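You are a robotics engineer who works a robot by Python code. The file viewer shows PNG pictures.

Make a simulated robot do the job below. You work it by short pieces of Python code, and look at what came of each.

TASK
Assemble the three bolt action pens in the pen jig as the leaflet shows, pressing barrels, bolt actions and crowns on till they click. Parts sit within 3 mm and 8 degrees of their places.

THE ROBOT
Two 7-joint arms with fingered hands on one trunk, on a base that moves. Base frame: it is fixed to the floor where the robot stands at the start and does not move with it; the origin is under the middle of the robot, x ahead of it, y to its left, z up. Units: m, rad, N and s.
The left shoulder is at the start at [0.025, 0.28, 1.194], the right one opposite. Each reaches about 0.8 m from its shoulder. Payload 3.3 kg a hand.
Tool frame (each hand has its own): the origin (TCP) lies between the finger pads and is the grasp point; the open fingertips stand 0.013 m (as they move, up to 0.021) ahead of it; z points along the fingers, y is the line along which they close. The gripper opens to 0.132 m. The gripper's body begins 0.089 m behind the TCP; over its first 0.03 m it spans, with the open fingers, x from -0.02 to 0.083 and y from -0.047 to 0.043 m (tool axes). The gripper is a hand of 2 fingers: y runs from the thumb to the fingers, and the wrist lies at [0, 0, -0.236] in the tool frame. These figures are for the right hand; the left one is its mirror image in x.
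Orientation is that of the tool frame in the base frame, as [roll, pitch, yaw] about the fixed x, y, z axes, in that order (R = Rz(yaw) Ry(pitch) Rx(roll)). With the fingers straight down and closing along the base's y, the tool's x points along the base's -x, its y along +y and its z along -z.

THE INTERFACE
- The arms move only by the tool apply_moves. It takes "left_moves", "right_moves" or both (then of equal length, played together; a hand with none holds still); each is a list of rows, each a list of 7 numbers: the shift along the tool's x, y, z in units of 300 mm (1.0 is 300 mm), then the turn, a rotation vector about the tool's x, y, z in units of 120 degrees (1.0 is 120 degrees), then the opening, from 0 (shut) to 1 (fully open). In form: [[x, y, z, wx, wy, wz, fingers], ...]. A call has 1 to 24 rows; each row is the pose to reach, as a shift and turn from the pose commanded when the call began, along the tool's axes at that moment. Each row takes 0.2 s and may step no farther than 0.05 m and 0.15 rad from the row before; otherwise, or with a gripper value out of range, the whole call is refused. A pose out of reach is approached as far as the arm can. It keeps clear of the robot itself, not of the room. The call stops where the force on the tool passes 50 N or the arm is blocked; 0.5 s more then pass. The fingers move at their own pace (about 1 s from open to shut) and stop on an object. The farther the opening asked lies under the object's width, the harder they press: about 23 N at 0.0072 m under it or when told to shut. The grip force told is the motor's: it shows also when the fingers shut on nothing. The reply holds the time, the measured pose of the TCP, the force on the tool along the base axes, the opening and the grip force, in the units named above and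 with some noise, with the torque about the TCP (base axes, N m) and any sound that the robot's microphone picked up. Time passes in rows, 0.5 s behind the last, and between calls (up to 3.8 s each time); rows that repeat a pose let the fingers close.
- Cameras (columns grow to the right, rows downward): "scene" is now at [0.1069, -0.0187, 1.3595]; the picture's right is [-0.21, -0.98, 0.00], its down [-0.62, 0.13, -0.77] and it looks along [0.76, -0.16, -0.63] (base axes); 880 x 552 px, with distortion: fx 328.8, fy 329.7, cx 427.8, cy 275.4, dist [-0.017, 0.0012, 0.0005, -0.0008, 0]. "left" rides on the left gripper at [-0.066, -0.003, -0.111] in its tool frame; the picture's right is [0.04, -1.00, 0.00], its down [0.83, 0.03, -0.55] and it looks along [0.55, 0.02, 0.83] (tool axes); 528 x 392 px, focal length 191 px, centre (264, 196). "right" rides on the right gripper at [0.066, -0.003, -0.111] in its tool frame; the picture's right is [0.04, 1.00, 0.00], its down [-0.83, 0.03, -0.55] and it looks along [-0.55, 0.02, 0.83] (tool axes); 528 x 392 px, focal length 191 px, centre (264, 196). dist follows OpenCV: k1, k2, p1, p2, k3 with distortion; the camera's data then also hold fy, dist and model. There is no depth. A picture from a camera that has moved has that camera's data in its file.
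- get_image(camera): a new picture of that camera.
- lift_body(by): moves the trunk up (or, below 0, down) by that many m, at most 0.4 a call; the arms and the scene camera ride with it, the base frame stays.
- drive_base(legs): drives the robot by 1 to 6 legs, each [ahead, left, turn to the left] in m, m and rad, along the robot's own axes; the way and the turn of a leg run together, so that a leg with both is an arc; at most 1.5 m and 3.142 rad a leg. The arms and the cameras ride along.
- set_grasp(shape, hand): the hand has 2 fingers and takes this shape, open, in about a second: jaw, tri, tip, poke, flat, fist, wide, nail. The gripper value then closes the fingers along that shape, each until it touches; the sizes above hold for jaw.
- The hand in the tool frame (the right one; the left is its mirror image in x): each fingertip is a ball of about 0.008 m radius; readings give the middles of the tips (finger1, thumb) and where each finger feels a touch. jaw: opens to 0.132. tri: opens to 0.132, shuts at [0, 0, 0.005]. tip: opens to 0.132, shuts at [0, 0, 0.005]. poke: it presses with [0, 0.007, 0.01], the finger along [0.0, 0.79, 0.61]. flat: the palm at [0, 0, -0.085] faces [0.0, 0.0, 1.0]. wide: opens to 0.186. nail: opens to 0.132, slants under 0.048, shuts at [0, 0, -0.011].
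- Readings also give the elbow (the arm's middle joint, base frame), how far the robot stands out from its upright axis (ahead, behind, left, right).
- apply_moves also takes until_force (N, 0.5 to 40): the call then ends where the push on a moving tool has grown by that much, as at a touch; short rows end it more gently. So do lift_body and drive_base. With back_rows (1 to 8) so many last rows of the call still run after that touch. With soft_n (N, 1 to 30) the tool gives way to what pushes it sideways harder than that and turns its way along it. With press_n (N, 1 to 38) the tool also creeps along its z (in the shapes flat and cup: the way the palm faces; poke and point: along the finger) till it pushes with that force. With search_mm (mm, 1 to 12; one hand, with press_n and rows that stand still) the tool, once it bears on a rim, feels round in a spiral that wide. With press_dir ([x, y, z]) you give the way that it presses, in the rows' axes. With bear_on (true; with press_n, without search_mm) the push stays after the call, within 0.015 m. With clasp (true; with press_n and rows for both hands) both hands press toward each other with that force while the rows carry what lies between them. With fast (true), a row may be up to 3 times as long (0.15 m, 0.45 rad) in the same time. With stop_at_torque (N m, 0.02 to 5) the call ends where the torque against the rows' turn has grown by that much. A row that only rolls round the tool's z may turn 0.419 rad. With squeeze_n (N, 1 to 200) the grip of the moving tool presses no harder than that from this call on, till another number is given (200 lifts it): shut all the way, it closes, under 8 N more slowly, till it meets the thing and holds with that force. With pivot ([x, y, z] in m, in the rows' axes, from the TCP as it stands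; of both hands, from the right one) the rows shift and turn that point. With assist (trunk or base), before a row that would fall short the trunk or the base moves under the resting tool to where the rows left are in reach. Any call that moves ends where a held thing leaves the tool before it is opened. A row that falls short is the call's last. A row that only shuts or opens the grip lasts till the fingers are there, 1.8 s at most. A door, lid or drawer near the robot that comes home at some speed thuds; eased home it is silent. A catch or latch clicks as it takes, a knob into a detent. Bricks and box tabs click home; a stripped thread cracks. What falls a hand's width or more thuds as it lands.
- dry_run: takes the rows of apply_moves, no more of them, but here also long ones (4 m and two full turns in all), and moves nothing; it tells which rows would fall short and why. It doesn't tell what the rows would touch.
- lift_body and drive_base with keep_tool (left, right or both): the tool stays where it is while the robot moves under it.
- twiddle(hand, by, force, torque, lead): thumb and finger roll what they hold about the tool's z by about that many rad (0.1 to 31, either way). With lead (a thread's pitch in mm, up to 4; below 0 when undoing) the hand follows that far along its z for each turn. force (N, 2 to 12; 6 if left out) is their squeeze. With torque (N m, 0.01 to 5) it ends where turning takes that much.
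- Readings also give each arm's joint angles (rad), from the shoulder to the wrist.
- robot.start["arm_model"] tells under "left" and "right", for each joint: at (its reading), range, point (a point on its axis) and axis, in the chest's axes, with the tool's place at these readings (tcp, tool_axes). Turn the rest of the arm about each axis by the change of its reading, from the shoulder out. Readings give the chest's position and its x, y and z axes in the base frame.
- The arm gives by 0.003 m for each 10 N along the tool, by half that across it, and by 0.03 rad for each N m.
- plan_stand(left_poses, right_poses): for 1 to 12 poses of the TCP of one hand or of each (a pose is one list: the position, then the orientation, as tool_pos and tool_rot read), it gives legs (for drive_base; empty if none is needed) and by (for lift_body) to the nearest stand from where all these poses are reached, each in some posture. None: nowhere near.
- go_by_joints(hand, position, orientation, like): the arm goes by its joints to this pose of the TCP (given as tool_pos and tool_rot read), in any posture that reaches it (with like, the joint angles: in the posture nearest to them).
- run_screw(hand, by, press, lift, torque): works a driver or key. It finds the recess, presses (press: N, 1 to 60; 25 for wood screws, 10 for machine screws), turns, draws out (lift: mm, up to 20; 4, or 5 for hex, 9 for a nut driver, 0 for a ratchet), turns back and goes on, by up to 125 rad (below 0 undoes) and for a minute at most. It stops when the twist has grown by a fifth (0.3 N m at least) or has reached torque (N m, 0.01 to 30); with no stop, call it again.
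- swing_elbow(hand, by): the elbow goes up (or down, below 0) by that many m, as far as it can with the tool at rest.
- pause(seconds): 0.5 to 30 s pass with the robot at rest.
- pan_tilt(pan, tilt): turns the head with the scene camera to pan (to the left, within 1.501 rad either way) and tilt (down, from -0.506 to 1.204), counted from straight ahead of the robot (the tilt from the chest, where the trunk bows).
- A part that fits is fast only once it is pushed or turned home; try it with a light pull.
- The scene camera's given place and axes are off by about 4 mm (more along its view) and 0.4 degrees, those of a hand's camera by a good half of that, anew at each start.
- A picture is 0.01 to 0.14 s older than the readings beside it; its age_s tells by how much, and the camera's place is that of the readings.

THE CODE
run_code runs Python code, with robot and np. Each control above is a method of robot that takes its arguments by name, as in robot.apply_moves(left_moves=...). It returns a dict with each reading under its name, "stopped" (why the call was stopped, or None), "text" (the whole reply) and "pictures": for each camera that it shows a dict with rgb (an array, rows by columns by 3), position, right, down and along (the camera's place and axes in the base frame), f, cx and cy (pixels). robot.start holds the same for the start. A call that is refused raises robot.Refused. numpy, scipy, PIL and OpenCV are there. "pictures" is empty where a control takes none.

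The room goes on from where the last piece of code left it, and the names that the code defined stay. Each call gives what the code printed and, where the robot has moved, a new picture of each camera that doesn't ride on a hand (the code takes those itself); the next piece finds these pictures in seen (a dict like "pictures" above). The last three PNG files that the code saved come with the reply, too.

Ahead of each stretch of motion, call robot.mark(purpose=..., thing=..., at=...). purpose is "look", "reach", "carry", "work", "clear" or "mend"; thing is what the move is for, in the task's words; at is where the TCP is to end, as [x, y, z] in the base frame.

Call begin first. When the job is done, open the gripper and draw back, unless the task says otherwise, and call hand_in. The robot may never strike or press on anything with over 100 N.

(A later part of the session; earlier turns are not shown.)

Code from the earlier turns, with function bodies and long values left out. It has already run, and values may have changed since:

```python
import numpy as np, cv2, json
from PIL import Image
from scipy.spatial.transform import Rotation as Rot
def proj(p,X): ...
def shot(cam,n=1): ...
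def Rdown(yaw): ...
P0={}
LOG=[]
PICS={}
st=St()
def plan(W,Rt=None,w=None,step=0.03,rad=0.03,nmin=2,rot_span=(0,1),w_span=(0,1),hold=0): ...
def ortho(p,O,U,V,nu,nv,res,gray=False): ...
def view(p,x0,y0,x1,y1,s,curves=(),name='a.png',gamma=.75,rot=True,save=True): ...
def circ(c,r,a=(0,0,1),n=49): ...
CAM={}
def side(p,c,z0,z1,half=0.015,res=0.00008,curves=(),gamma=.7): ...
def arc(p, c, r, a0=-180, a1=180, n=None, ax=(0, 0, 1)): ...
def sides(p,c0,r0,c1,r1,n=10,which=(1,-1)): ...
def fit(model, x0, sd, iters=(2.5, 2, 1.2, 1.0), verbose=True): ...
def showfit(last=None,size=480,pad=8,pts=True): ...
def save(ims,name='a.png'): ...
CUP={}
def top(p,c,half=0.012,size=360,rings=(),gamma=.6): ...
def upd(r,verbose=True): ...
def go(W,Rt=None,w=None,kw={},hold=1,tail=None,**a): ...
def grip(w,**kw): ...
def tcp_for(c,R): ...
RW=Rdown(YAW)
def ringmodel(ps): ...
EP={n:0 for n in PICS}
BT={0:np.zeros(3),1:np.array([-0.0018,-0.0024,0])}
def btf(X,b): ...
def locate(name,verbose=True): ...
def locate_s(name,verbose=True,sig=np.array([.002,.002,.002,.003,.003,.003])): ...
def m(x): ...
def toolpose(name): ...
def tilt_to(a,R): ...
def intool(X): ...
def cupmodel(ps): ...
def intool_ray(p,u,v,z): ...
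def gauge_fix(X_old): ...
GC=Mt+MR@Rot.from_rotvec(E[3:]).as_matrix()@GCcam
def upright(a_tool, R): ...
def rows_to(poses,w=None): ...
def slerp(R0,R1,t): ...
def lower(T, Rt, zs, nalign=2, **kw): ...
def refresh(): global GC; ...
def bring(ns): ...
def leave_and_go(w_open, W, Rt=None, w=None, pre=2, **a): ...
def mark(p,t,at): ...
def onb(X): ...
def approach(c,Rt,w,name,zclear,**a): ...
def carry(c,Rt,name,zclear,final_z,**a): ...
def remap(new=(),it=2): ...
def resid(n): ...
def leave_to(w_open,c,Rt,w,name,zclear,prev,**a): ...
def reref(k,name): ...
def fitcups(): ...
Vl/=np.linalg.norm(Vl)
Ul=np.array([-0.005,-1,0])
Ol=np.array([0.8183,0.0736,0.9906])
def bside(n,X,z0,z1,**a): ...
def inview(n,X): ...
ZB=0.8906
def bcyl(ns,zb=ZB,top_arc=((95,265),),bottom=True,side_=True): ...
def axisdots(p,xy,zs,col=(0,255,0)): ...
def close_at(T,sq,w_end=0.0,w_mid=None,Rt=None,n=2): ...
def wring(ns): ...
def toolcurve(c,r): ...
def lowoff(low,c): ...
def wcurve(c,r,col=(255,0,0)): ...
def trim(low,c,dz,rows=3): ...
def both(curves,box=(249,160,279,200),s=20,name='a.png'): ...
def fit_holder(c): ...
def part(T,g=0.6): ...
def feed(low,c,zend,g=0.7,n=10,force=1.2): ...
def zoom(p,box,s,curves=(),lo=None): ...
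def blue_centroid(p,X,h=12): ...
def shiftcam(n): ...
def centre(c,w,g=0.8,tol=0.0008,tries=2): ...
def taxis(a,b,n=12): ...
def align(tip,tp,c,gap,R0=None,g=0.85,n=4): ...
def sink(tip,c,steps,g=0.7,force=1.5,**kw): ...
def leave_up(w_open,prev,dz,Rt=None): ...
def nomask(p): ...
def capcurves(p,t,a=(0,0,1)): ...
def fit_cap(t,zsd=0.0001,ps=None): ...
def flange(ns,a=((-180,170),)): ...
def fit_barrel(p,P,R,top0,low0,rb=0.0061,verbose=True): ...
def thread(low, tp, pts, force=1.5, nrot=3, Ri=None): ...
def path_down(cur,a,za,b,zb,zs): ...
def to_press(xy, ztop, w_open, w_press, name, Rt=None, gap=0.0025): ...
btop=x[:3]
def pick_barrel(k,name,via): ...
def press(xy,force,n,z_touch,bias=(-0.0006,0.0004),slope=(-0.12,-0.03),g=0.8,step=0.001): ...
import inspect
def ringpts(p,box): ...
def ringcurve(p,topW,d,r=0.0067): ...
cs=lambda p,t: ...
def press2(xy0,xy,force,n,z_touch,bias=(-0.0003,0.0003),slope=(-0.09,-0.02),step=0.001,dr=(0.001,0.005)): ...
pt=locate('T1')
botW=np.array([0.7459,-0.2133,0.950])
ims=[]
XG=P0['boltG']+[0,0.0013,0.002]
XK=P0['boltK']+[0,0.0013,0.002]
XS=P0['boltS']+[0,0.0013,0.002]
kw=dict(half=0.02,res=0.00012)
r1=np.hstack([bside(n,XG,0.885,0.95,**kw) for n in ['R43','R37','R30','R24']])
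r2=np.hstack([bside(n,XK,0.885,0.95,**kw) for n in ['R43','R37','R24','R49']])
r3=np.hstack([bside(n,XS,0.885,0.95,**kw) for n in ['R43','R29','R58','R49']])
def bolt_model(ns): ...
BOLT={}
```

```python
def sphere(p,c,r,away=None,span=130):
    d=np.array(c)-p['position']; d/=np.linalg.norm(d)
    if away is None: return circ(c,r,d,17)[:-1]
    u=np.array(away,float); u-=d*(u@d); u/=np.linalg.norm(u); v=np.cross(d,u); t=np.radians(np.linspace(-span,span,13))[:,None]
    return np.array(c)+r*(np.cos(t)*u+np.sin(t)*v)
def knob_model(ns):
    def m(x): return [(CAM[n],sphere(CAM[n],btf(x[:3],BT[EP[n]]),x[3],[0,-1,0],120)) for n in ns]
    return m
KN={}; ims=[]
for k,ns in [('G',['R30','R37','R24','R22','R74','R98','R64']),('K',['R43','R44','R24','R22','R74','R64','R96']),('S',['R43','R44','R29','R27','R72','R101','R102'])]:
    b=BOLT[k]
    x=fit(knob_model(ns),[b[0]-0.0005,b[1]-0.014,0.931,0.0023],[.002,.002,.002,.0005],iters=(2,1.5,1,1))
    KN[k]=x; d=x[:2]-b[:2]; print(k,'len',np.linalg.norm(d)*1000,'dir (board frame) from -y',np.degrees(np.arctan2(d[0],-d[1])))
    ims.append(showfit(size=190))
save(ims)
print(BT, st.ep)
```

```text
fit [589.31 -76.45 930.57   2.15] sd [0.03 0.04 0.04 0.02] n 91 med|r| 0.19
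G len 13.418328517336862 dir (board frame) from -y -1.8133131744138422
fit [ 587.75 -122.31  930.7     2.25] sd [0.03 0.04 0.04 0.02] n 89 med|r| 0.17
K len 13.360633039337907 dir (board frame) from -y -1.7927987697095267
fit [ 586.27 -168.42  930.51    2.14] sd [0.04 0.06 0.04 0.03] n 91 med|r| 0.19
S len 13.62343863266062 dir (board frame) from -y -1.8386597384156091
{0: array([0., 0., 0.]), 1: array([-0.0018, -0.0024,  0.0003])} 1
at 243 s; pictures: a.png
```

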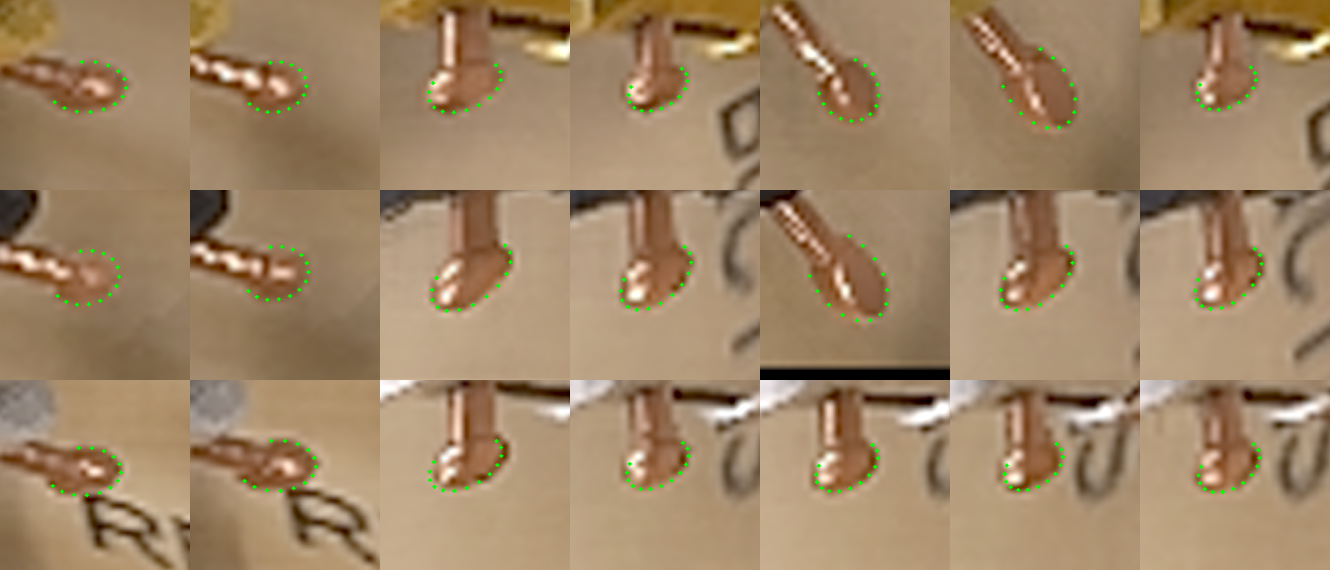

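```python
print([n for n in PICS if n.startswith('S')], [n for n in CAM if n.startswith('S')])
for n in ['Vl','Ul','Ol']: print(n, globals()[n])
cands=[]
for n in CAM:
    p=CAM[n]; X=np.array(Ol); uv=proj(p,X)[0]; d=np.array(X)-p['position']
    if d@p['along']>0 and 0<uv[0]<p['rgb'].shape[1] and 0<uv[1]<p['rgb'].shape[0]: cands.append((n,uv.round(),round(np.linalg.norm(d),3)))
print(cands)
```

```text
['S2', 'S3', 'S0', 'S1', 'S12', 'S13', 'S14', 'S17', 'S32', 'S40'] ['S0', 'S1', 'S2', 'S3', 'S12', 'S13', 'S14', 'S17', 'S32', 'S40']
Vl [-0.4843  0.     -0.8749]
Ul [-0.005 -1.     0.   ]
Ol [0.8183 0.0736 0.9906]
[('R1', array([306., 247.]), np.float64(0.426)), ('R2', array([306., 247.]), np.float64(0.426)), ('R3', array([312., 286.]), np.float64(0.282)), ('R4', array([181., 320.]), np.float64(0.261)), ('R11', array([164., 361.]), np.float64(0.248)), ('S0', array([325., 214.]), np.float64(0.805)), ('S1', array([419., 260.]), np.float64(0.618)), ('S2', array([419., 304.]), np.float64(0.701)), ('S3', array([419., 304.]), np.float64(0.7)), ('S12', array([419., 305.]), np.float64(0.701)), ('S13', array([419., 305.]), np.float64(0.701)), ('R12', array([168., 358.]), np.float64(0.245)), ('R13', array([166., 359.]), np.float64(0.247)), ('R14', array([180., 331.]), np.float64(0.272)), ('S14', array([419., 305.]), np.float64(0.701)), ('R15', array([182., 332.]), np.float64(0.271)), ('R16', array([182., 332.]), np.float64(0.271)), ('R17', array([284., 298.]), np.float64(0.24)), ('S17', array([419., 304.]), np.float64(0.701)), ('R18', array([287., 334.]), np.float64(0.228)), ('R19', array([285., 327.]), np.float64(0.228)), ('R20', array([120., 346.]), np.float64(0.231)), ('R21', array([119., 350.]), np.float64(0.229)), ('R22', array([319., 327.]), np.float64(0.302)), ('R23', array([326.,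 359.]), np.float64(0.295)), ('R24', array([322., 347.]), np.float64(0.298)), ('R25', array([202., 375.]), np.float64(0.278)), ('R26', array([204., 377.]), np.float64(0.278)), ('R27', array([344., 346.]), np.float64(0.375)), ('R28', array([353., 375.]), np.float64(0.367)), ('R29', array([349., 363.]), np.float64(0.369)), ('R32', array([353., 282.]), np.float64(0.229)), ('S32', array([419., 304.]), np.float64(0.701)), ('R33', array([359., 295.]), np.float64(0.227)), ('R34', array([359., 296.]), np.float64(0.224)), ('R35', array([363., 305.]), np.float64(0.22)), ('R36', array([359., 294.]), np.float64(0.224)), ('R39', array([420., 310.]), np.float64(0.286)), ('R40', array([422., 314.]), np.float64(0.285)), ('S40', array([419., 305.]), np.float64(0.702)), ('R41', array([425., 322.]), np.float64(0.283)), ('R42', array([418., 310.]), np.float64(0.285)), ('R45', array([467., 319.]), np.float64(0.355)), ('R46', array([473., 327.]), np.float64(0.352)), ('R47', array([479., 336.]), np.float64(0.351)), ('R48', array([471., 323.]), np.float64(0.354)), ('R49', array([278., 375.]), np.float64(0.399)), ('R50', array([278., 375.]), np.float64(0.399)), ('R51', array([280., 374.]), np.float64(0.398)), ('R52', array([280., 374.]), np.float64(0.398)), ('R53', array([281., 257.]), np.float64(0.269)), ('R54', array([279., 261.]), np.float64(0.266)), ('R55', array([284., 303.]), np.float64(0.237)), ('R56', array([285., 306.]), np.float64(0.235)), ('R57', array([282., 284.]), np.float64(0.248)), ('R58', array([294., 381.]), np.float64(0.436)), ('R59', array([296., 381.]), np.float64(0.436)), ('R60', array([296., 381.]), np.float64(0.435)), ('R61', array([309., 285.]), np.float64(0.329)), ('R62', array([310., 288.]), np.float64(0.324)), ('R63', array([308., 284.]), np.float64(0.327)), ('R64', array([320.,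 326.]), np.float64(0.303)), ('R65', array([314., 306.]), np.float64(0.312)), ('R66', array([310., 388.]), np.float64(0.478)), ('R67', array([309., 388.]), np.float64(0.476)), ('R68', array([309., 387.]), np.float64(0.477)), ('R69', array([309., 387.]), np.float64(0.477)), ('R70', array([332., 306.]), np.float64(0.396)), ('R71', array([333., 309.]), np.float64(0.393)), ('R72', array([346., 349.]), np.float64(0.373)), ('R73', array([339., 329.]), np.float64(0.382)), ('R74', array([143., 391.]), np.float64(0.311)), ('R75', array([143., 391.]), np.float64(0.311)), ('R76', array([280., 251.]), np.float64(0.276)), ('R77', array([282., 287.]), np.float64(0.245)), ('R78', array([283., 292.]), np.float64(0.242)), ('R79', array([280., 276.]), np.float64(0.254)), ('R80', array([283., 282.]), np.float64(0.246)), ('R81', array([280., 279.]), np.float64(0.252)), ('R82', array([285., 299.]), np.float64(0.239)), ('R83', array([285., 298.]), np.float64(0.239)), ('R84', array([283., 295.]), np.float64(0.241)), ('R85', array([283., 298.]), np.float64(0.239)), ('R86', array([280., 278.]), np.float64(0.251)), ('R87', array([ 50., 367.]), np.float64(0.276)), ('R88', array([ 44., 368.]), np.float64(0.276)), ('R89', array([ 44., 368.]), np.float64(0.276)), ('R90', array([307., 279.]), np.float64(0.334)), ('R91', array([316., 315.]), np.float64(0.307)), ('R92', array([317., 319.]), np.float64(0.307)), ('R93', array([312., 300.]), np.float64(0.316)), ('R94', array([313., 305.]), np.float64(0.312)), ('R95', array([315., 321.]), np.float64(0.308)), ('R96', array([317., 322.]), np.float64(0.306)), ('R97', array([312., 306.]), np.float64(0.315)), ('R98', array([102., 380.]), np.float64(0.29)), ('R99', array([102., 380.]), np.float64(0.29)), ('R100', array([331., 301.]), np.float64(0.398)), ('R101',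 array([341., 334.]), np.float64(0.38)), ('R102', array([342., 338.]), np.float64(0.376)), ('R103', array([337., 324.]), np.float64(0.385)), ('R104', array([339., 328.]), np.float64(0.381)), ('T1', array([339., 328.]), np.float64(0.381))]
at 243 s; pictures: none, as the robot has not moved
```

```python
O_=np.array(Ol)+np.array(Ul)*0.17-np.array(Vl)*0.125
def leaf(n,c,w,h,res): return ortho(CAM[n],c,Ul,Vl,int(w/res),int(h/res),res)
ims=[]
for n in ['R3','R4']:
    ims.append(leaf(n,O_,0.36,0.27,0.0005))
save(np.hstack(ims))
```

```text
at 243 s; pictures: a.png
```

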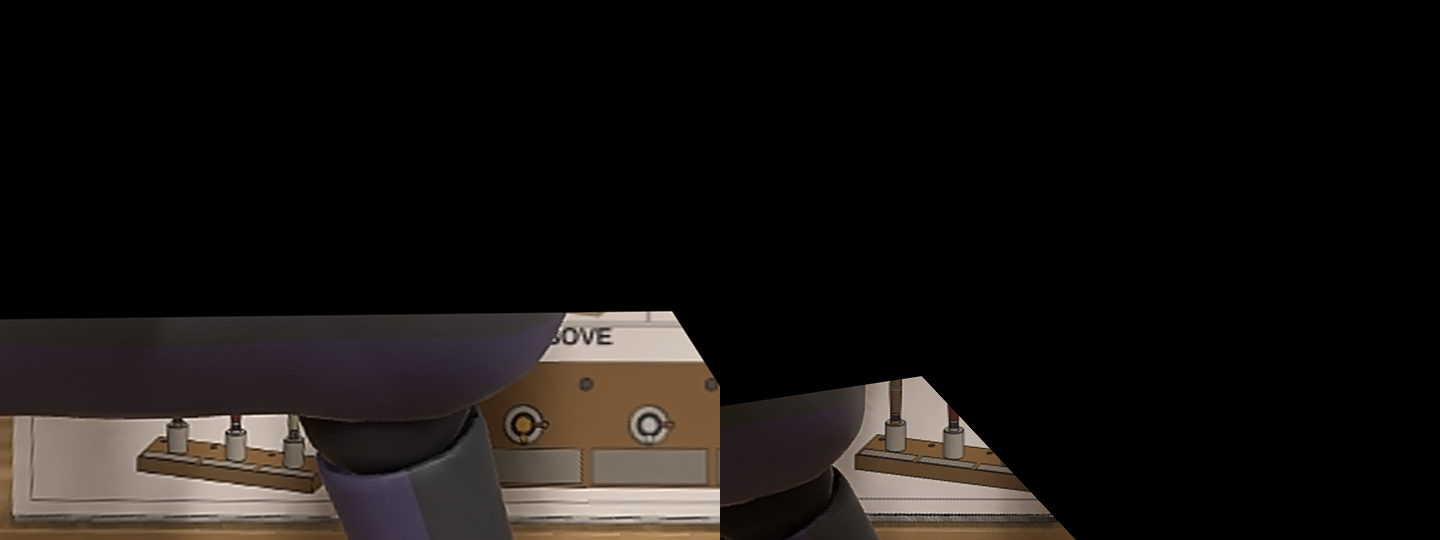

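```python
O2=np.array(Ol)+np.array(Ul)*0.31-np.array(Vl)*0.045
ims=[]
for n in ['R3','R53','R61','R90','R70','R100']:
    ims.append(leaf(n,O2,0.20,0.085,0.00028))
save([np.hstack(ims[:2]),np.hstack(ims[2:4]),np.hstack(ims[4:])])
```

```text
at 243 s; pictures: a.png
```

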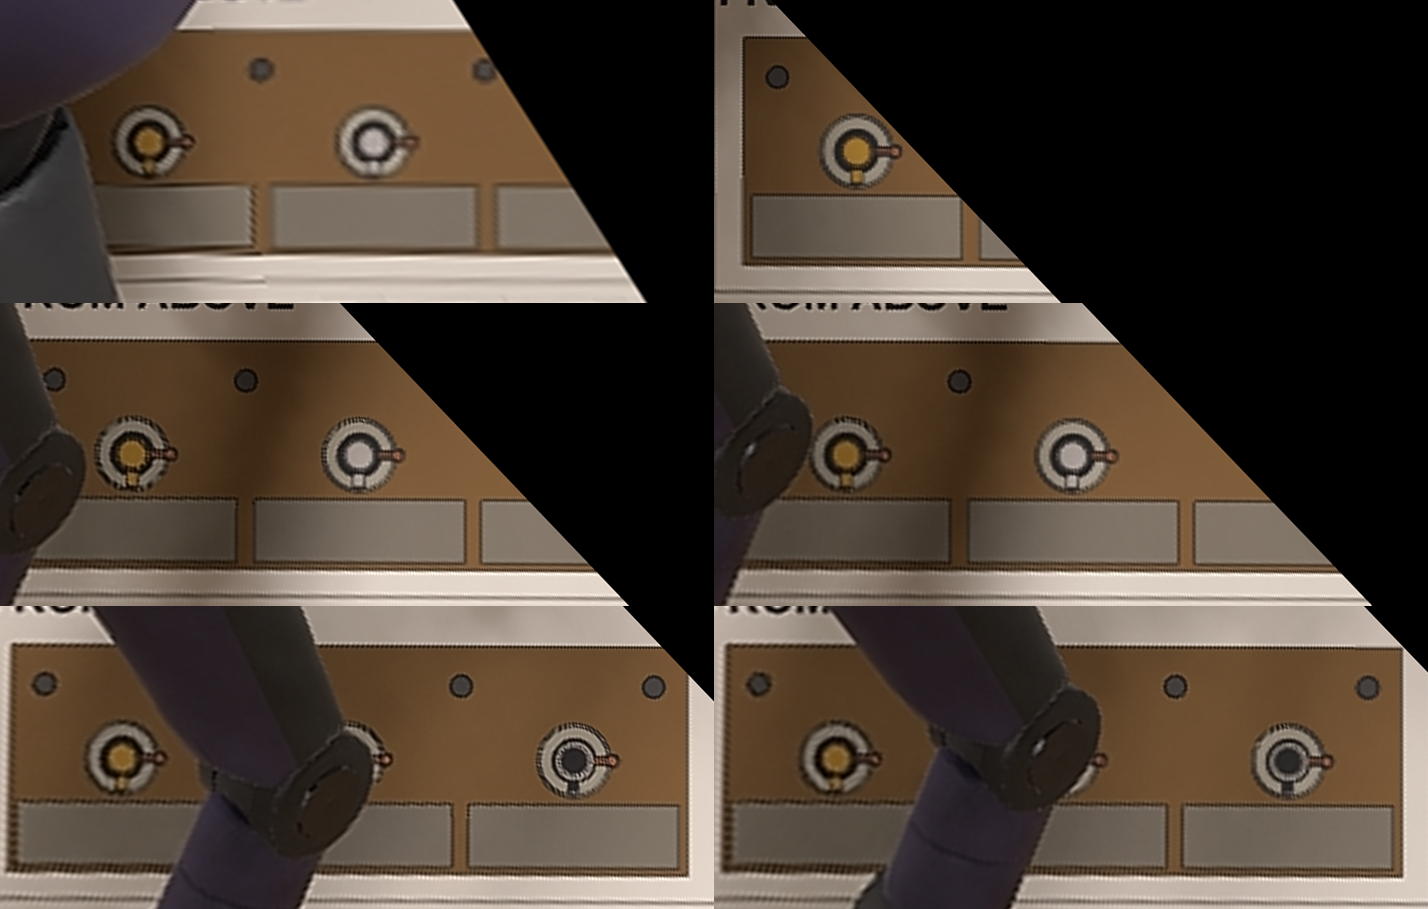

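```python
for l in LOG:
    if 76<=int(l['name'][1:])<=104: print(l['name'],(l['vP']*1000).round(1),l['w'],l['F'])
ims=[side(CAM[n],CUP['cupL'] if 'cupL' in CUP else CUP['L'],0.93,1.012,half=0.011,res=0.00014) for n in ['R76','R77','R78','R79','R80','R81','R82','R83','R86']]
save(np.hstack(ims))
```

```text
Traceback (most recent call last):
  File "code116", line 3, in <module>
    if 76<=int(l['name'][1:])<=104: print(l['name'],(l['vP']*1000).round(1),l['w'],l['F'])
               ~^^^^^^^^
KeyError: 'name'
at 243 s; pictures: none, as the robot has not moved
```

```python
for l in LOG:
    if 'name' in l and 'vP' in l and 76<=int(l['name'][1:])<=104: print(l['name'],(l['vP']*1000).round(1),l['w'],l['F'])
print(CUP)
ims=[side(CAM[n],CUP['cupL'],0.93,1.012,half=0.011,res=0.00014) for n in ['R76','R77','R78','R79','R80','R81','R82','R83','R86']]
save(np.hstack(ims))
```

```text
R76 [ 748.5  -54.  1057. ] 0.0093 [-0.6, -0.5, -0.5]
R77 [ 747.7  -53.4 1003.5] 0.0094 [0.3, -0.5, -0.2]
R78 [748.  -53.2 997.7] 0.01 [-0.1, 0.2, 0.7]
R79 [ 746.   -53.1 1020.6] 0.0032 [-0.1, 0.8, 0.1]
R80 [ 749.4  -51.8 1009.9] 0.0038 [-0.4, 0.0, 3.1]
R81 [ 745.4  -53.6 1015.8] 0.0239 [0.7, -0.4, -0.4]
R82 [749.3 -54.3 992.5] 0.0244 [-0.2, 0.2, 0.4]
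R83 [749.5 -54.3 992.7] 0.0104 [-0.9, 0.4, 0.5]
R84 [747.6 -53.8 996.9] 0.0104 [-0.5, 0.2, -0.4]
R85 [747.1 -52.7 992.2] 0.0108 [-0.3, 0.2, 0.3]
R86 [ 746.   -51.6 1016.8] 0.0257 [0.3, -0.4, 0.5]
R87 [593.4  70.3 934.7] 0.0257 [-0.4, 0.4, 0.2]
R88 [592.5  72.4 933.1] 0.0221 [0.5, 0.2, -0.4]
R89 [592.7  72.5 933.2] 0.0112 [-0.3, 0.1, -0.7]
R90 [ 744.7 -133.3 1056.7] 0.0096 [0.8, 0.3, -0.1]
R91 [ 747.6 -132.6 1002.1] 0.0096 [0.3, 0.0, -0.7]
R92 [ 747.1 -133.8  997.6] 0.009 [0.4, 1.5, -0.1]
R93 [ 746.6 -132.9 1022.3] 0.0037 [0.7, 0.4, 0.6]
R94 [ 746.3 -131.8 1014.2] 0.0014 [0.2, 0.5, 3.1]
R95 [ 743.8 -133.9  995.8] 0.0055 [-0.1, -0.7, 2.7]
R96 [ 745.8 -133.5  994.6] 0.0092 [-0.3, -0.8, 0.2]
R97 [ 744.5 -133.4 1016.7] 0.0274 [0.7, -0.1, -0.3]
R98 [591.2  26.1 933.8] 0.0274 [-0.9, 1.5, 0.0]
R99 [591.2  26.1 933.8] 0.0119 [0.0, -1.0, -0.3]
R100 [ 746.7 -212.6 1055.8] 0.0117 [-0.3, -0.3, 0.5]
R101 [ 745.7 -213.9 1004.2] 0.0117 [-0.2, 0.2, 0.0]
R102 [ 746.  -212.2  999. ] 0.0117 [0.0, 0.3, 1.4]
R103 [ 745.2 -213.9 1020.9] 0.0 [0.2, -0.5, 0.6]
R104 [ 746.7 -212.5 1013.6] 0.0 [-1.2, 0.4, 2.5]
{'cupL': array([ 0.7477, -0.0536,  0.9355,  0.0129]), 'cupM': array([ 0.7467, -0.1334,  0.9354,  0.0129]), 'cupR': array([ 0.7459, -0.2135,  0.9354,  0.0129])}
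at 243 s; pictures: a.png
```

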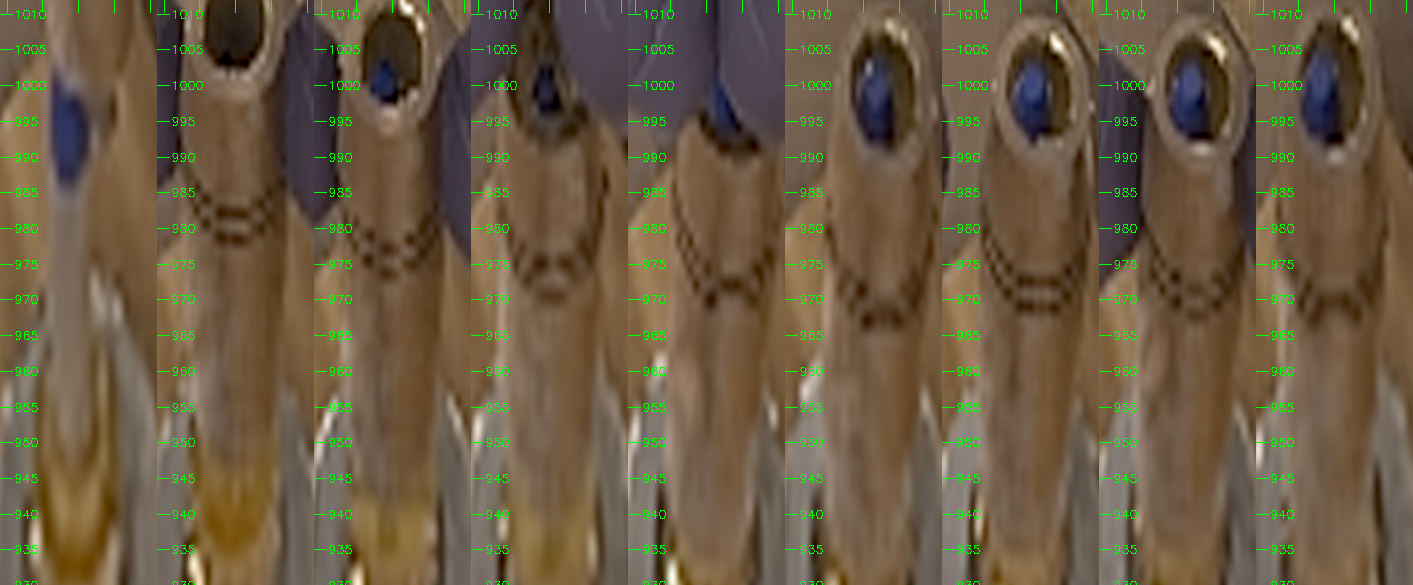

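```python
RB=Rdown(np.radians(65))
print(RW.round(3),RB.round(3))
BZ=0.9295
def bolt_c(k): return onb(np.r_[BOLT[k][:2],BZ])
def reach(c,Rt,w,name,zup,zover,**a):
    T=tcp_for(c,Rt); mark('reach',name,T)
    W=[np.r_[st.P[:2],max(zup,st.P[2]+0.002)],np.r_[T[:2],zover],T]
    return go(W,Rt,w,hold=2,rad=a.pop('rad',0.02),step=a.pop('step',0.025),**a)
c=bolt_c('G'); T=tcp_for(c,RB)
rows,_=plan([np.r_[st.P[:2],1.035],np.r_[T[:2],0.99],T],RB,0.025,hold=2,rad=0.02,step=0.025,rot_span=(0.1,0.8),w_span=(0.05,0.6))
d=robot.dry_run(right_moves=rows); print(d['text'][:600]); print(len(rows))
```

```text
[[-0.643 -0.766 -0.   ]
 [-0.766  0.643  0.   ]
 [-0.     0.    -1.   ]] [[-0.423 -0.906 -0.   ]
 [-0.906  0.423  0.   ]
 [-0.     0.    -1.   ]]
every row is in reach
right fingertips at the last pose, as now bent (base frame): [[0.581, -0.065, 0.929], [0.59, -0.069, 0.929]]
17
at 243 s; pictures: scene
```

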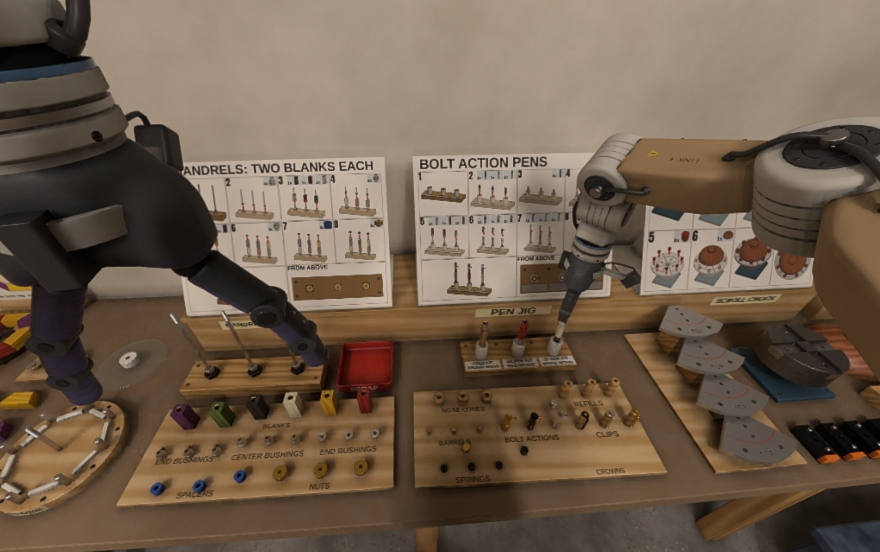

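```python
mark('clear','white barrel',st.P+[0,0,0.016])
r=go([st.P+[0,0,0.016]],Rdown(np.radians(53)),0.02,hold=0,nmin=2,step=0.016); aW=st.name
r=reach(c,RB,0.025,'gold bolt action',1.034,0.99,rot_span=(0.0,0.8),w_span=(0.0,0.6))
print('offset',((intool(c)-GC)*1000).round(2))
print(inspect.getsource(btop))
save(np.hstack([view(CAM[aW],234,130,294,210,9,save=False,gamma=.65),view(st.p,234,130,294,210,9,save=False,gamma=.65)]))
```

```text
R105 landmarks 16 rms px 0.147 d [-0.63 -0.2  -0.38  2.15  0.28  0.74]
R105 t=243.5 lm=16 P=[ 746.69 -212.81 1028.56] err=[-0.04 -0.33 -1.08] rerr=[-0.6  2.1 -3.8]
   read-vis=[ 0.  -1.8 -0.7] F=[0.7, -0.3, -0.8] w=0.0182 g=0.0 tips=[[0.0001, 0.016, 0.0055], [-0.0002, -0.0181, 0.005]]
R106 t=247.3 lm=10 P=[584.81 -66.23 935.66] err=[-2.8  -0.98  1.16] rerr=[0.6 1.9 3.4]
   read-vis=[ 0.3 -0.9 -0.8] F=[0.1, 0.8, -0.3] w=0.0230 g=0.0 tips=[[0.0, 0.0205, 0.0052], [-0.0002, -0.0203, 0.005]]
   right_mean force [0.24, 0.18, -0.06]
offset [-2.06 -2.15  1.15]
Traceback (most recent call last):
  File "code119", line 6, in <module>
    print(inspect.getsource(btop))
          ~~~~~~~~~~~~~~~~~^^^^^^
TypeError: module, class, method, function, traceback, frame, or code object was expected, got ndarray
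at 247 s; pictures: scene
```

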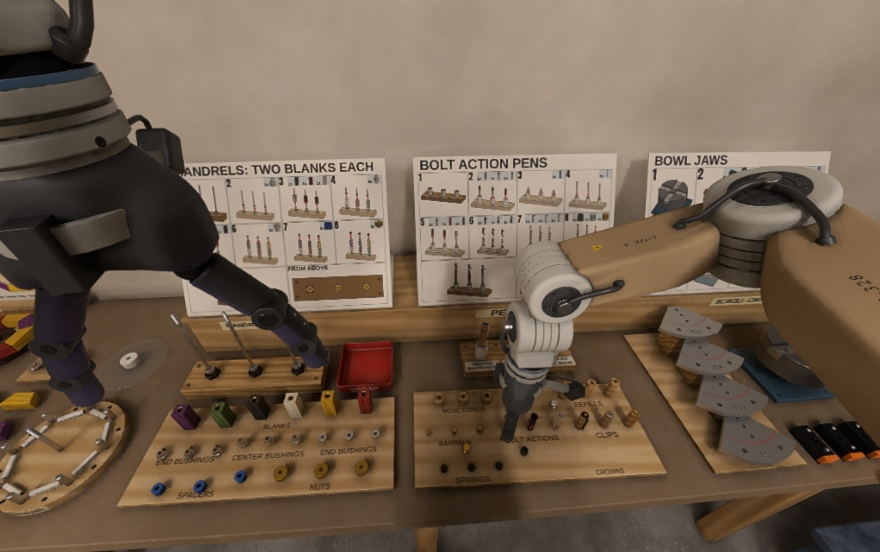

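```python
def bolt_curves(p,top,a,yaw):
    h=np.array([np.sin(yaw),-np.cos(yaw),0]); h-=a*(h@a)
    return [arc(p,top,0.0065,-180,170,24,ax=a),arc(p,top-a*0.0395,0.0063,-70,70,12,ax=a),arc(p,top+a*0.007,0.0021,-180,170,10,ax=a),sphere(p,top-a*0.0059+h*0.01345,0.0022,h,120)]
def dots(p,cs,col=(0,255,0)): return [(proj(p,X),col,'dots') for X in cs]
tG=onb(BOLT['G'][:3]); up=np.array([0,0,1.])
xw=fit(ringmodel([CAM[aW]]),[0.7469,-0.2125,0.9985,0.0045],[.002,.002,.0001,.0003])
save(np.hstack([view(CAM[aW],244,125,284,185,12,dots(CAM[aW],[circ(xw[:3],xw[3],n=20)]),save=False,gamma=.65),view(st.p,244,145,284,205,12,dots(st.p,bolt_curves(st.p,tG,up,np.radians(-1.8))),save=False,gamma=.65),view(st.p,244,145,284,205,12,save=False,gamma=.65)]))
```

```text
fit [ 745.93 -213.06  998.5     4.63] sd [0.08 0.08 0.1  0.05] n 30 med|r| 0.1
at 247 s; pictures: a.png
```

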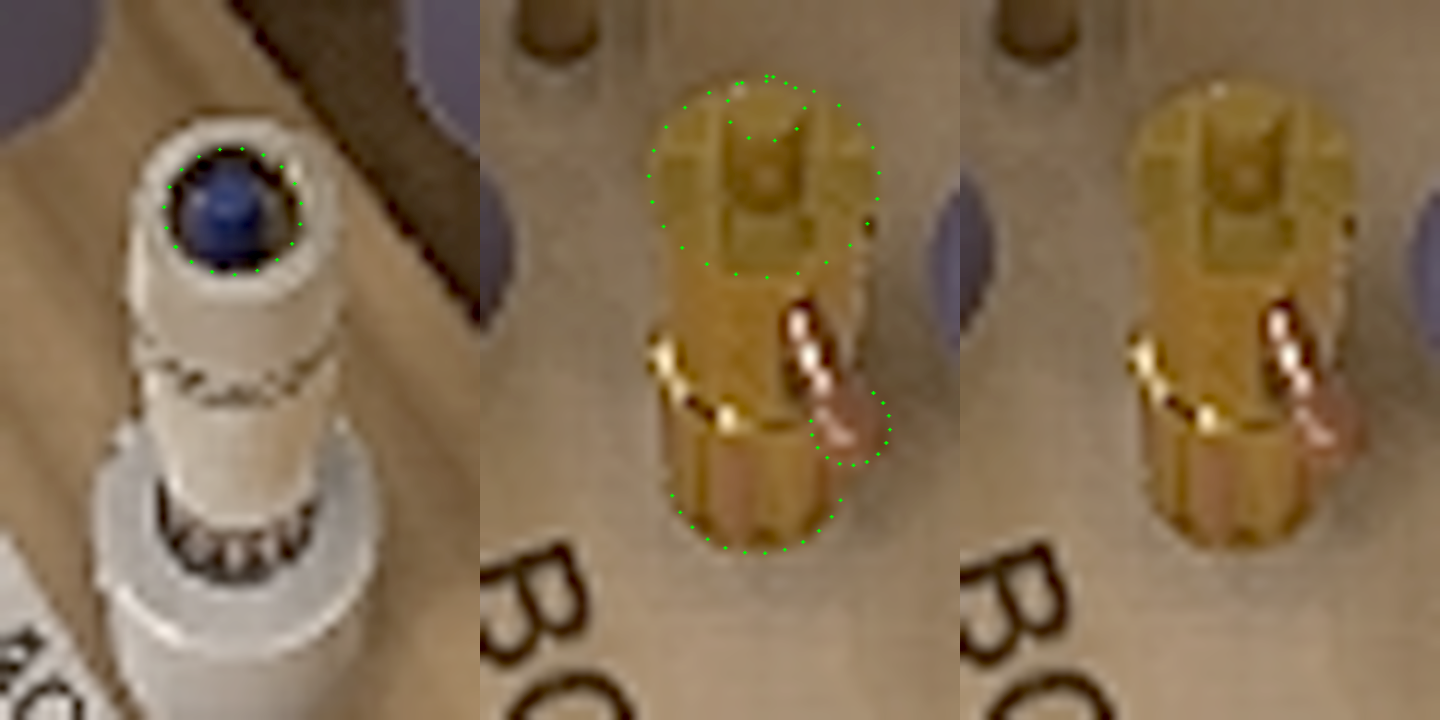

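```python
TOPS={'cupR':xw[:3].copy()}
def fit_bolt(p,top0,low0,yaw0,sd=(.0015,.0015,.0002,.002,.002,.15),verbose=True):
    # world frame; top = shoulder centre, low = centre of the body's lower edge
    def m(x):
        t=x[:3]; l=np.r_[x[3:5],t[2]-0.0395]; a=(t-l)/np.linalg.norm(t-l); cs=bolt_curves(p,t,a,x[5])
        return [(p,cs[0]),(p,cs[1]),(p,cs[3])]+[(p,s) for s in sides(p,l+a*0.002,0.0063,l+a*0.016,0.0064,5,which=(1,-1))]
    x=fit(m,list(top0)+list(low0[:2])+[yaw0],sd,iters=(2,1.5,1,1),verbose=False)
    t=x[:3]; l=np.r_[x[3:5],t[2]-0.0395]; a=(t-l)/np.linalg.norm(t-l)
    if verbose: print('top',(t*1000).round(2),'low',(l*1000).round(2),'lean deg',np.degrees(a[:2]).round(2),'yaw',np.degrees(x[5]).round(1))
    return t,a,x[5]
fit_bolt(st.p,tG,tG,np.radians(-1.8)); print(tG*1000)
centre(c,0.023,g=0.8)
fit_bolt(st.p,tG,tG,np.radians(-1.8)); save(showfit())
```

```text
top [587.59 -65.72 936.78] low [587.6  -65.44 897.28] lean deg [-0.01 -0.41] yaw -0.9
[587.9116 -65.4825 936.5905]
R107 landmarks 10 rms px 0.562 d [ 0.18 -0.93 -0.02  1.07  0.47  0.55]
R107 t=248.0 lm=10 P=[587.53 -65.95 933.82] err=[ 0.47 -0.51 -0.68]
   read-vis=[ 0.7 -0.1 -2.3] F=[0.5, 0.6, 0.8] w=0.0224 g=0.0 tips=[[0.0002, 0.0192, 0.0048], [-0.0002, -0.0203, 0.005]]
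offset (tool) [-0.68  0.21 -0.68]
top [587.92 -65.67 936.64] low [587.48 -65.3  897.14] lean deg [ 0.64 -0.54] yaw -0.8
at 248 s; pictures: scene, a.png
```

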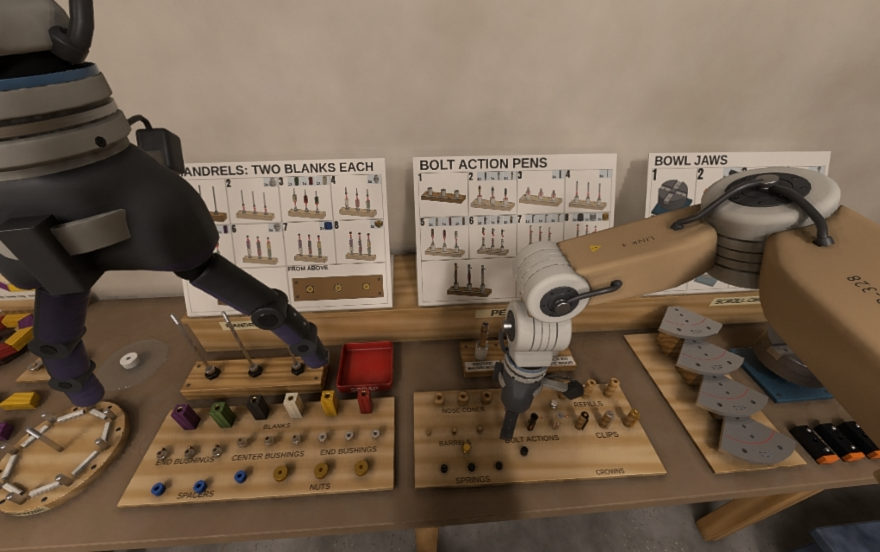

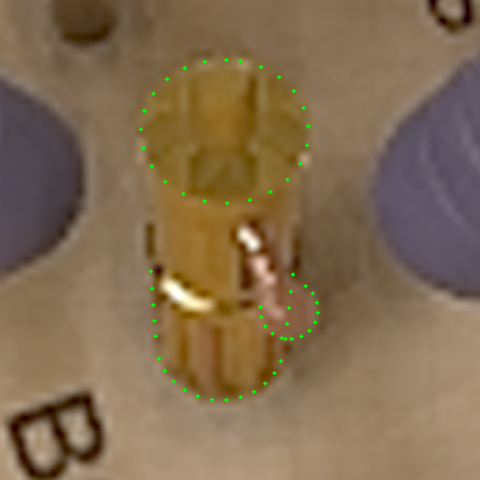

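```python
r=grip(0.0,squeeze_n=4)
t,a,yw=fit_bolt(st.p,tG,tG,np.radians(-1.8)); save(showfit(pad=14))
print('in tool top',(intool(t)*1000).round(2),'axis',(st.R.T@a).round(3))
```

```text
R108 landmarks 11 rms px 0.516 d [ 0.11 -0.83  0.09  1.37  0.74  0.69]
R108 t=249.2 lm=11 P=[587.47 -65.98 933.77]
   read-vis=[ 0.6 -0.2 -2.4] F=[-0.7, 0.0, 0.0] w=0.0084 g=3.9 tips=[[-0.0002, 0.0135, 0.0045], [-0.0007, -0.012, 0.005]]
   right_mean force [-0.06, 0.1, 0.0]
   right_touch [[-0.001, 0.0066, 0.0049], [0.0008, -0.006, 0.0044]]
top [587.33 -65.06 936.53] low [587.56 -65.32 897.03] lean deg [-0.34  0.37] yaw -0.8
in tool top [-0.77  0.52 -2.76] axis [-0.002  0.01  -1.   ]
at 249 s; pictures: scene, a.png
```

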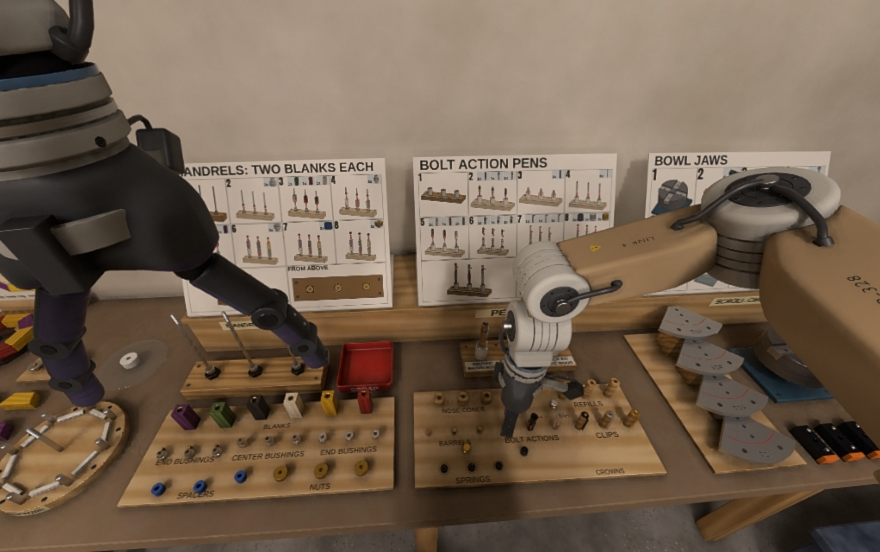

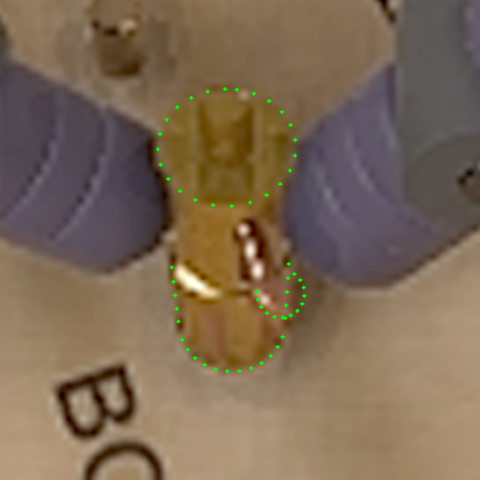

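```python
TOPS['cupL']=fit(ringmodel([CAM['R86']]),[0.7477,-0.053,0.9985,0.0045],[.002,.002,.0001,.0003])[:3]
TOPS['cupM']=fit(ringmodel([CAM['R97']]),[0.7467,-0.1334,0.9985,0.0045],[.002,.002,.0001,.0003])[:3]
JY=np.radians(-0.64)
def hold_bolt(t,a,yw):
    h=np.array([np.sin(yw),-np.cos(yw),0]); return dict(t=intool(t),a=st.R.T@a,h=st.R.T@h)
def bolt_R(H,R=None,axis=(0,0,1.)):
    R=st.R if R is None else R
    a=R@H['a']; ax=np.array(axis)/np.linalg.norm(axis); v=np.cross(a,ax); R=Rot.from_rotvec(v).as_matrix()@R
    h=R@H['h']; yw=np.arctan2(h[0],-h[1]); return Rot.from_rotvec([0,0,JY-yw]).as_matrix()@R
def carry_bolt(H,cup,name,gap=0.009):
    Rt=bolt_R(H); low=H['t']-H['a']*0.0458; T=np.r_[TOPS[cup][:2],0.9985+gap]-Rt@low
    mark('carry',name,T-[0,0,gap+0.002])
    return go([np.r_[st.P[:2],T[2]+0.006],np.r_[T[:2],T[2]+0.006],T],Rt,hold=2,rad=0.04,step=0.028,rot_span=(0.3,0.9))
def refit_bolt(H):
    t=st.P+st.R@H['t']; a=st.R@H['a']; h=st.R@H['h']
    t,a,yw=fit_bolt(st.p,t,t-a*0.0395,np.arctan2(h[0],-h[1]),sd=(.001,.001,.0001,.0015,.0015,.1)); H2=hold_bolt(t,a,yw)
    print('in tool top',(H2['t']*1000).round(2),'axis',H2['a'].round(3),'spigot end',((t-a*0.0458)*1000).round(2)); return H2
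H=hold_bolt(t,a,np.radians(-1.5))
r=carry_bolt(H,'cupL','gold bolt action')
H1=refit_bolt(H); im=showfit(pad=14)
both(dots(st.p,[circ(TOPS['cupL'],0.0045,n=20),circ(TOPS['cupL'],0.0063,n=20)]),box=(244,135,284,205),s=12,name='b.png'); save(im)
```

```text
fit [747.98 -52.39 998.5    4.62] sd [0.07 0.07 0.1  0.04] n 30 med|r| 0.1
fit [ 745.68 -132.23  998.5     4.42] sd [0.1  0.09 0.1  0.06] n 30 med|r| 0.24
R109 t=253.0 lm=19 P=[ 748.17  -52.02 1050.38] err=[ 0.05  1.26 -0.16] rerr=[-2.  -0.   3.5]
   read-vis=[-0.8 -0.9 -2. ] F=[0.1, -0.1, -0.2] w=0.0084 g=4.4 tips=[[-0.0002, 0.0135, 0.0045], [-0.0007, -0.012, 0.005]]
   right_mean force [0.06, 0.14, -0.06]
   right_touch [[-0.0011, 0.0062, 0.0045], [0.0005, -0.006, 0.0053]]
top [ 748.08  -51.3  1053.17] low [ 748.02  -51.61 1013.67] lean deg [0.09 0.45] yaw -5.8
in tool top [-0.62  0.4  -2.79] axis [-0.008  0.011 -1.   ] spigot end [ 748.01  -51.66 1007.37]
at 253 s; pictures: scene, b.png, a.png
```

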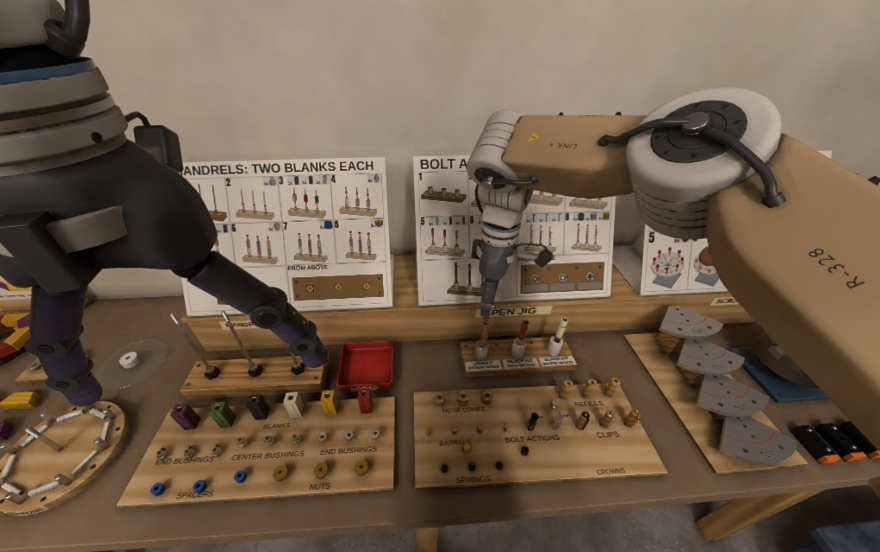

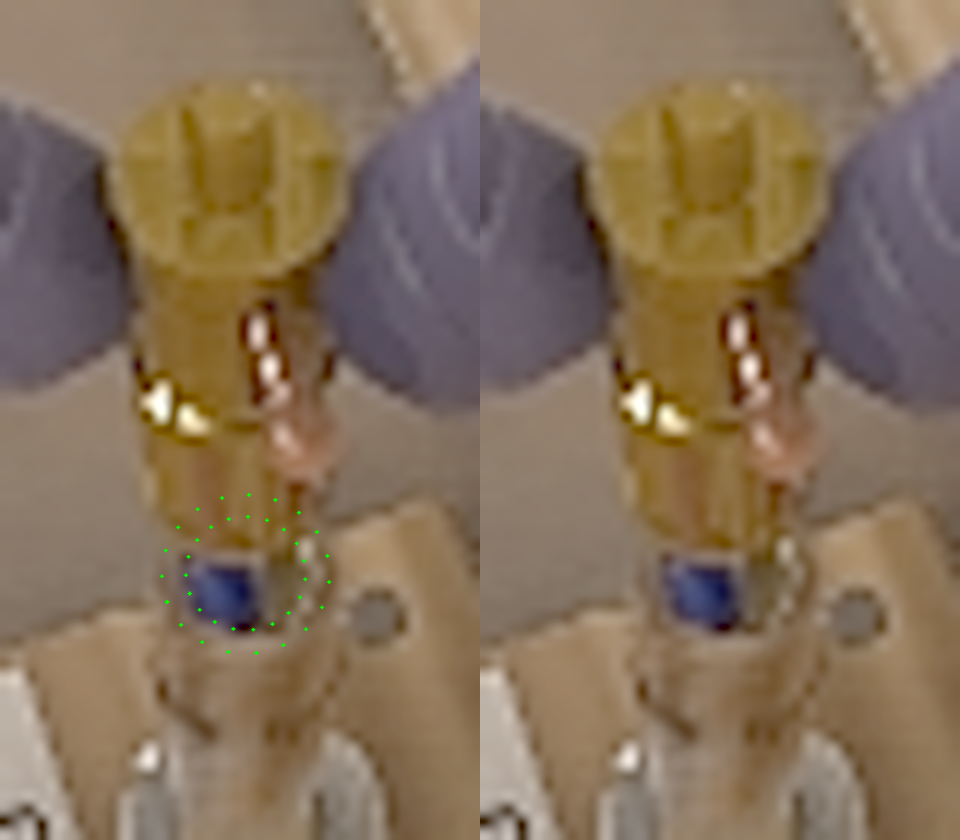

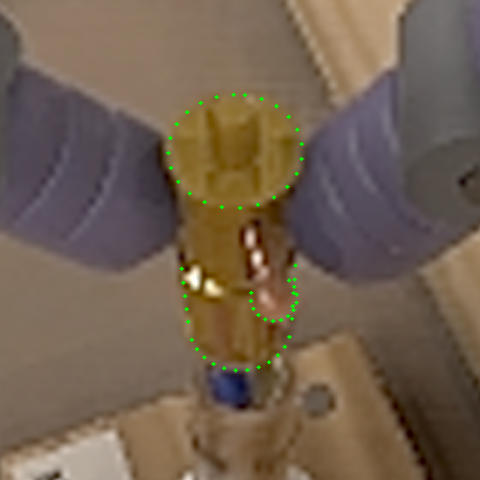

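```python
bx=(249,155,277,200)
def cmp(ns,bx,s=16,gamma=.7):
    ims=[]
    for n in ns:
        im=view(CAM[n],*bx,s,save=False,gamma=gamma).copy()
        for x_ in range(0,im.shape[1],s*4): cv2.line(im,(x_,0),(x_,im.shape[0]),(0,255,255),1)
        ims.append(im)
    return np.hstack(ims)
save(cmp(['R107','R108','R109'],bx))
```

```text
at 253 s; pictures: a.png
```

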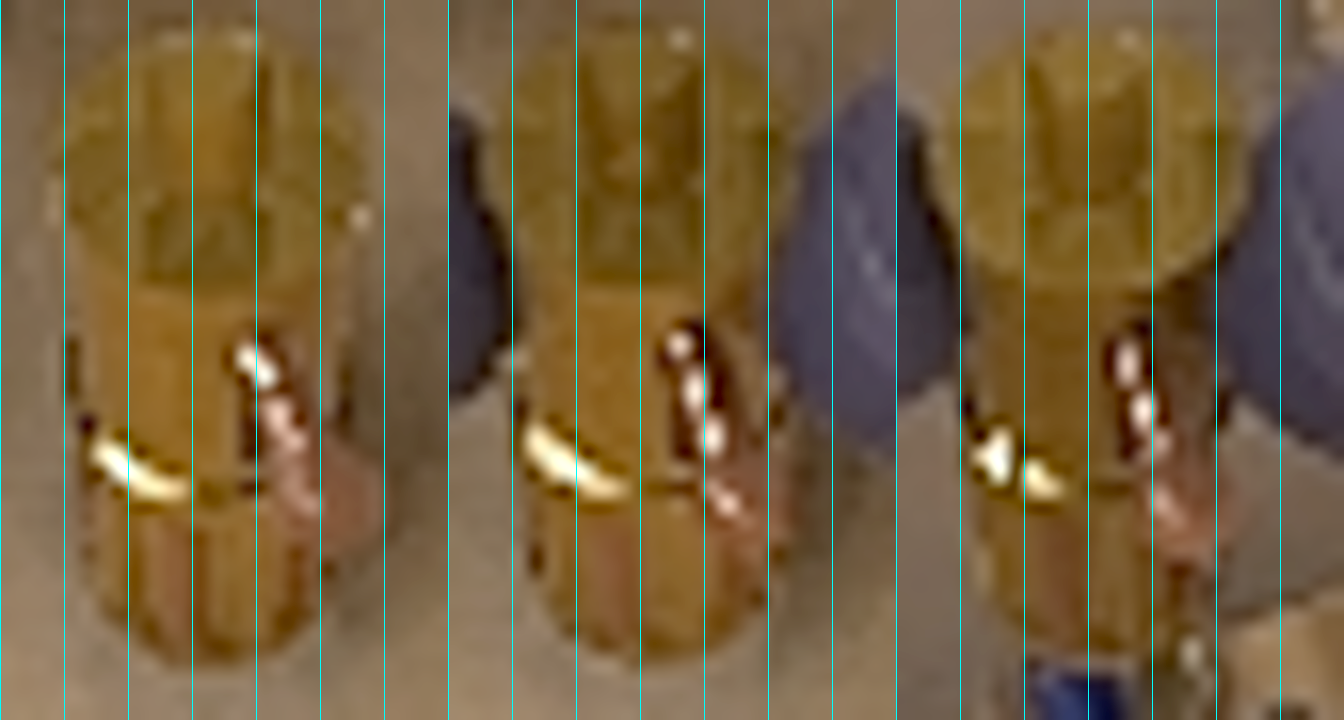

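```python
ims=[]
for n,cup in [('R86','cupL'),('R109','cupL'),('R97','cupM'),('R105','cupR')]:
    c0=TOPS[cup]
    ims.append(top(CAM[n],np.r_[c0[:2],0.9985],half=0.009,size=340,rings=(0.0045,)))
r2=[]
for n,cup in [('R86','cupL'),('R109','cupL'),('R97','cupM'),('R105','cupR')]:
    c0=TOPS[cup]
    r2.append(top(CAM[n],np.r_[c0[:2],1.0005],half=0.009,size=340,rings=(0.002,)))
save([np.hstack(ims),np.hstack(r2)])
```

```text
at 253 s; pictures: a.png
```

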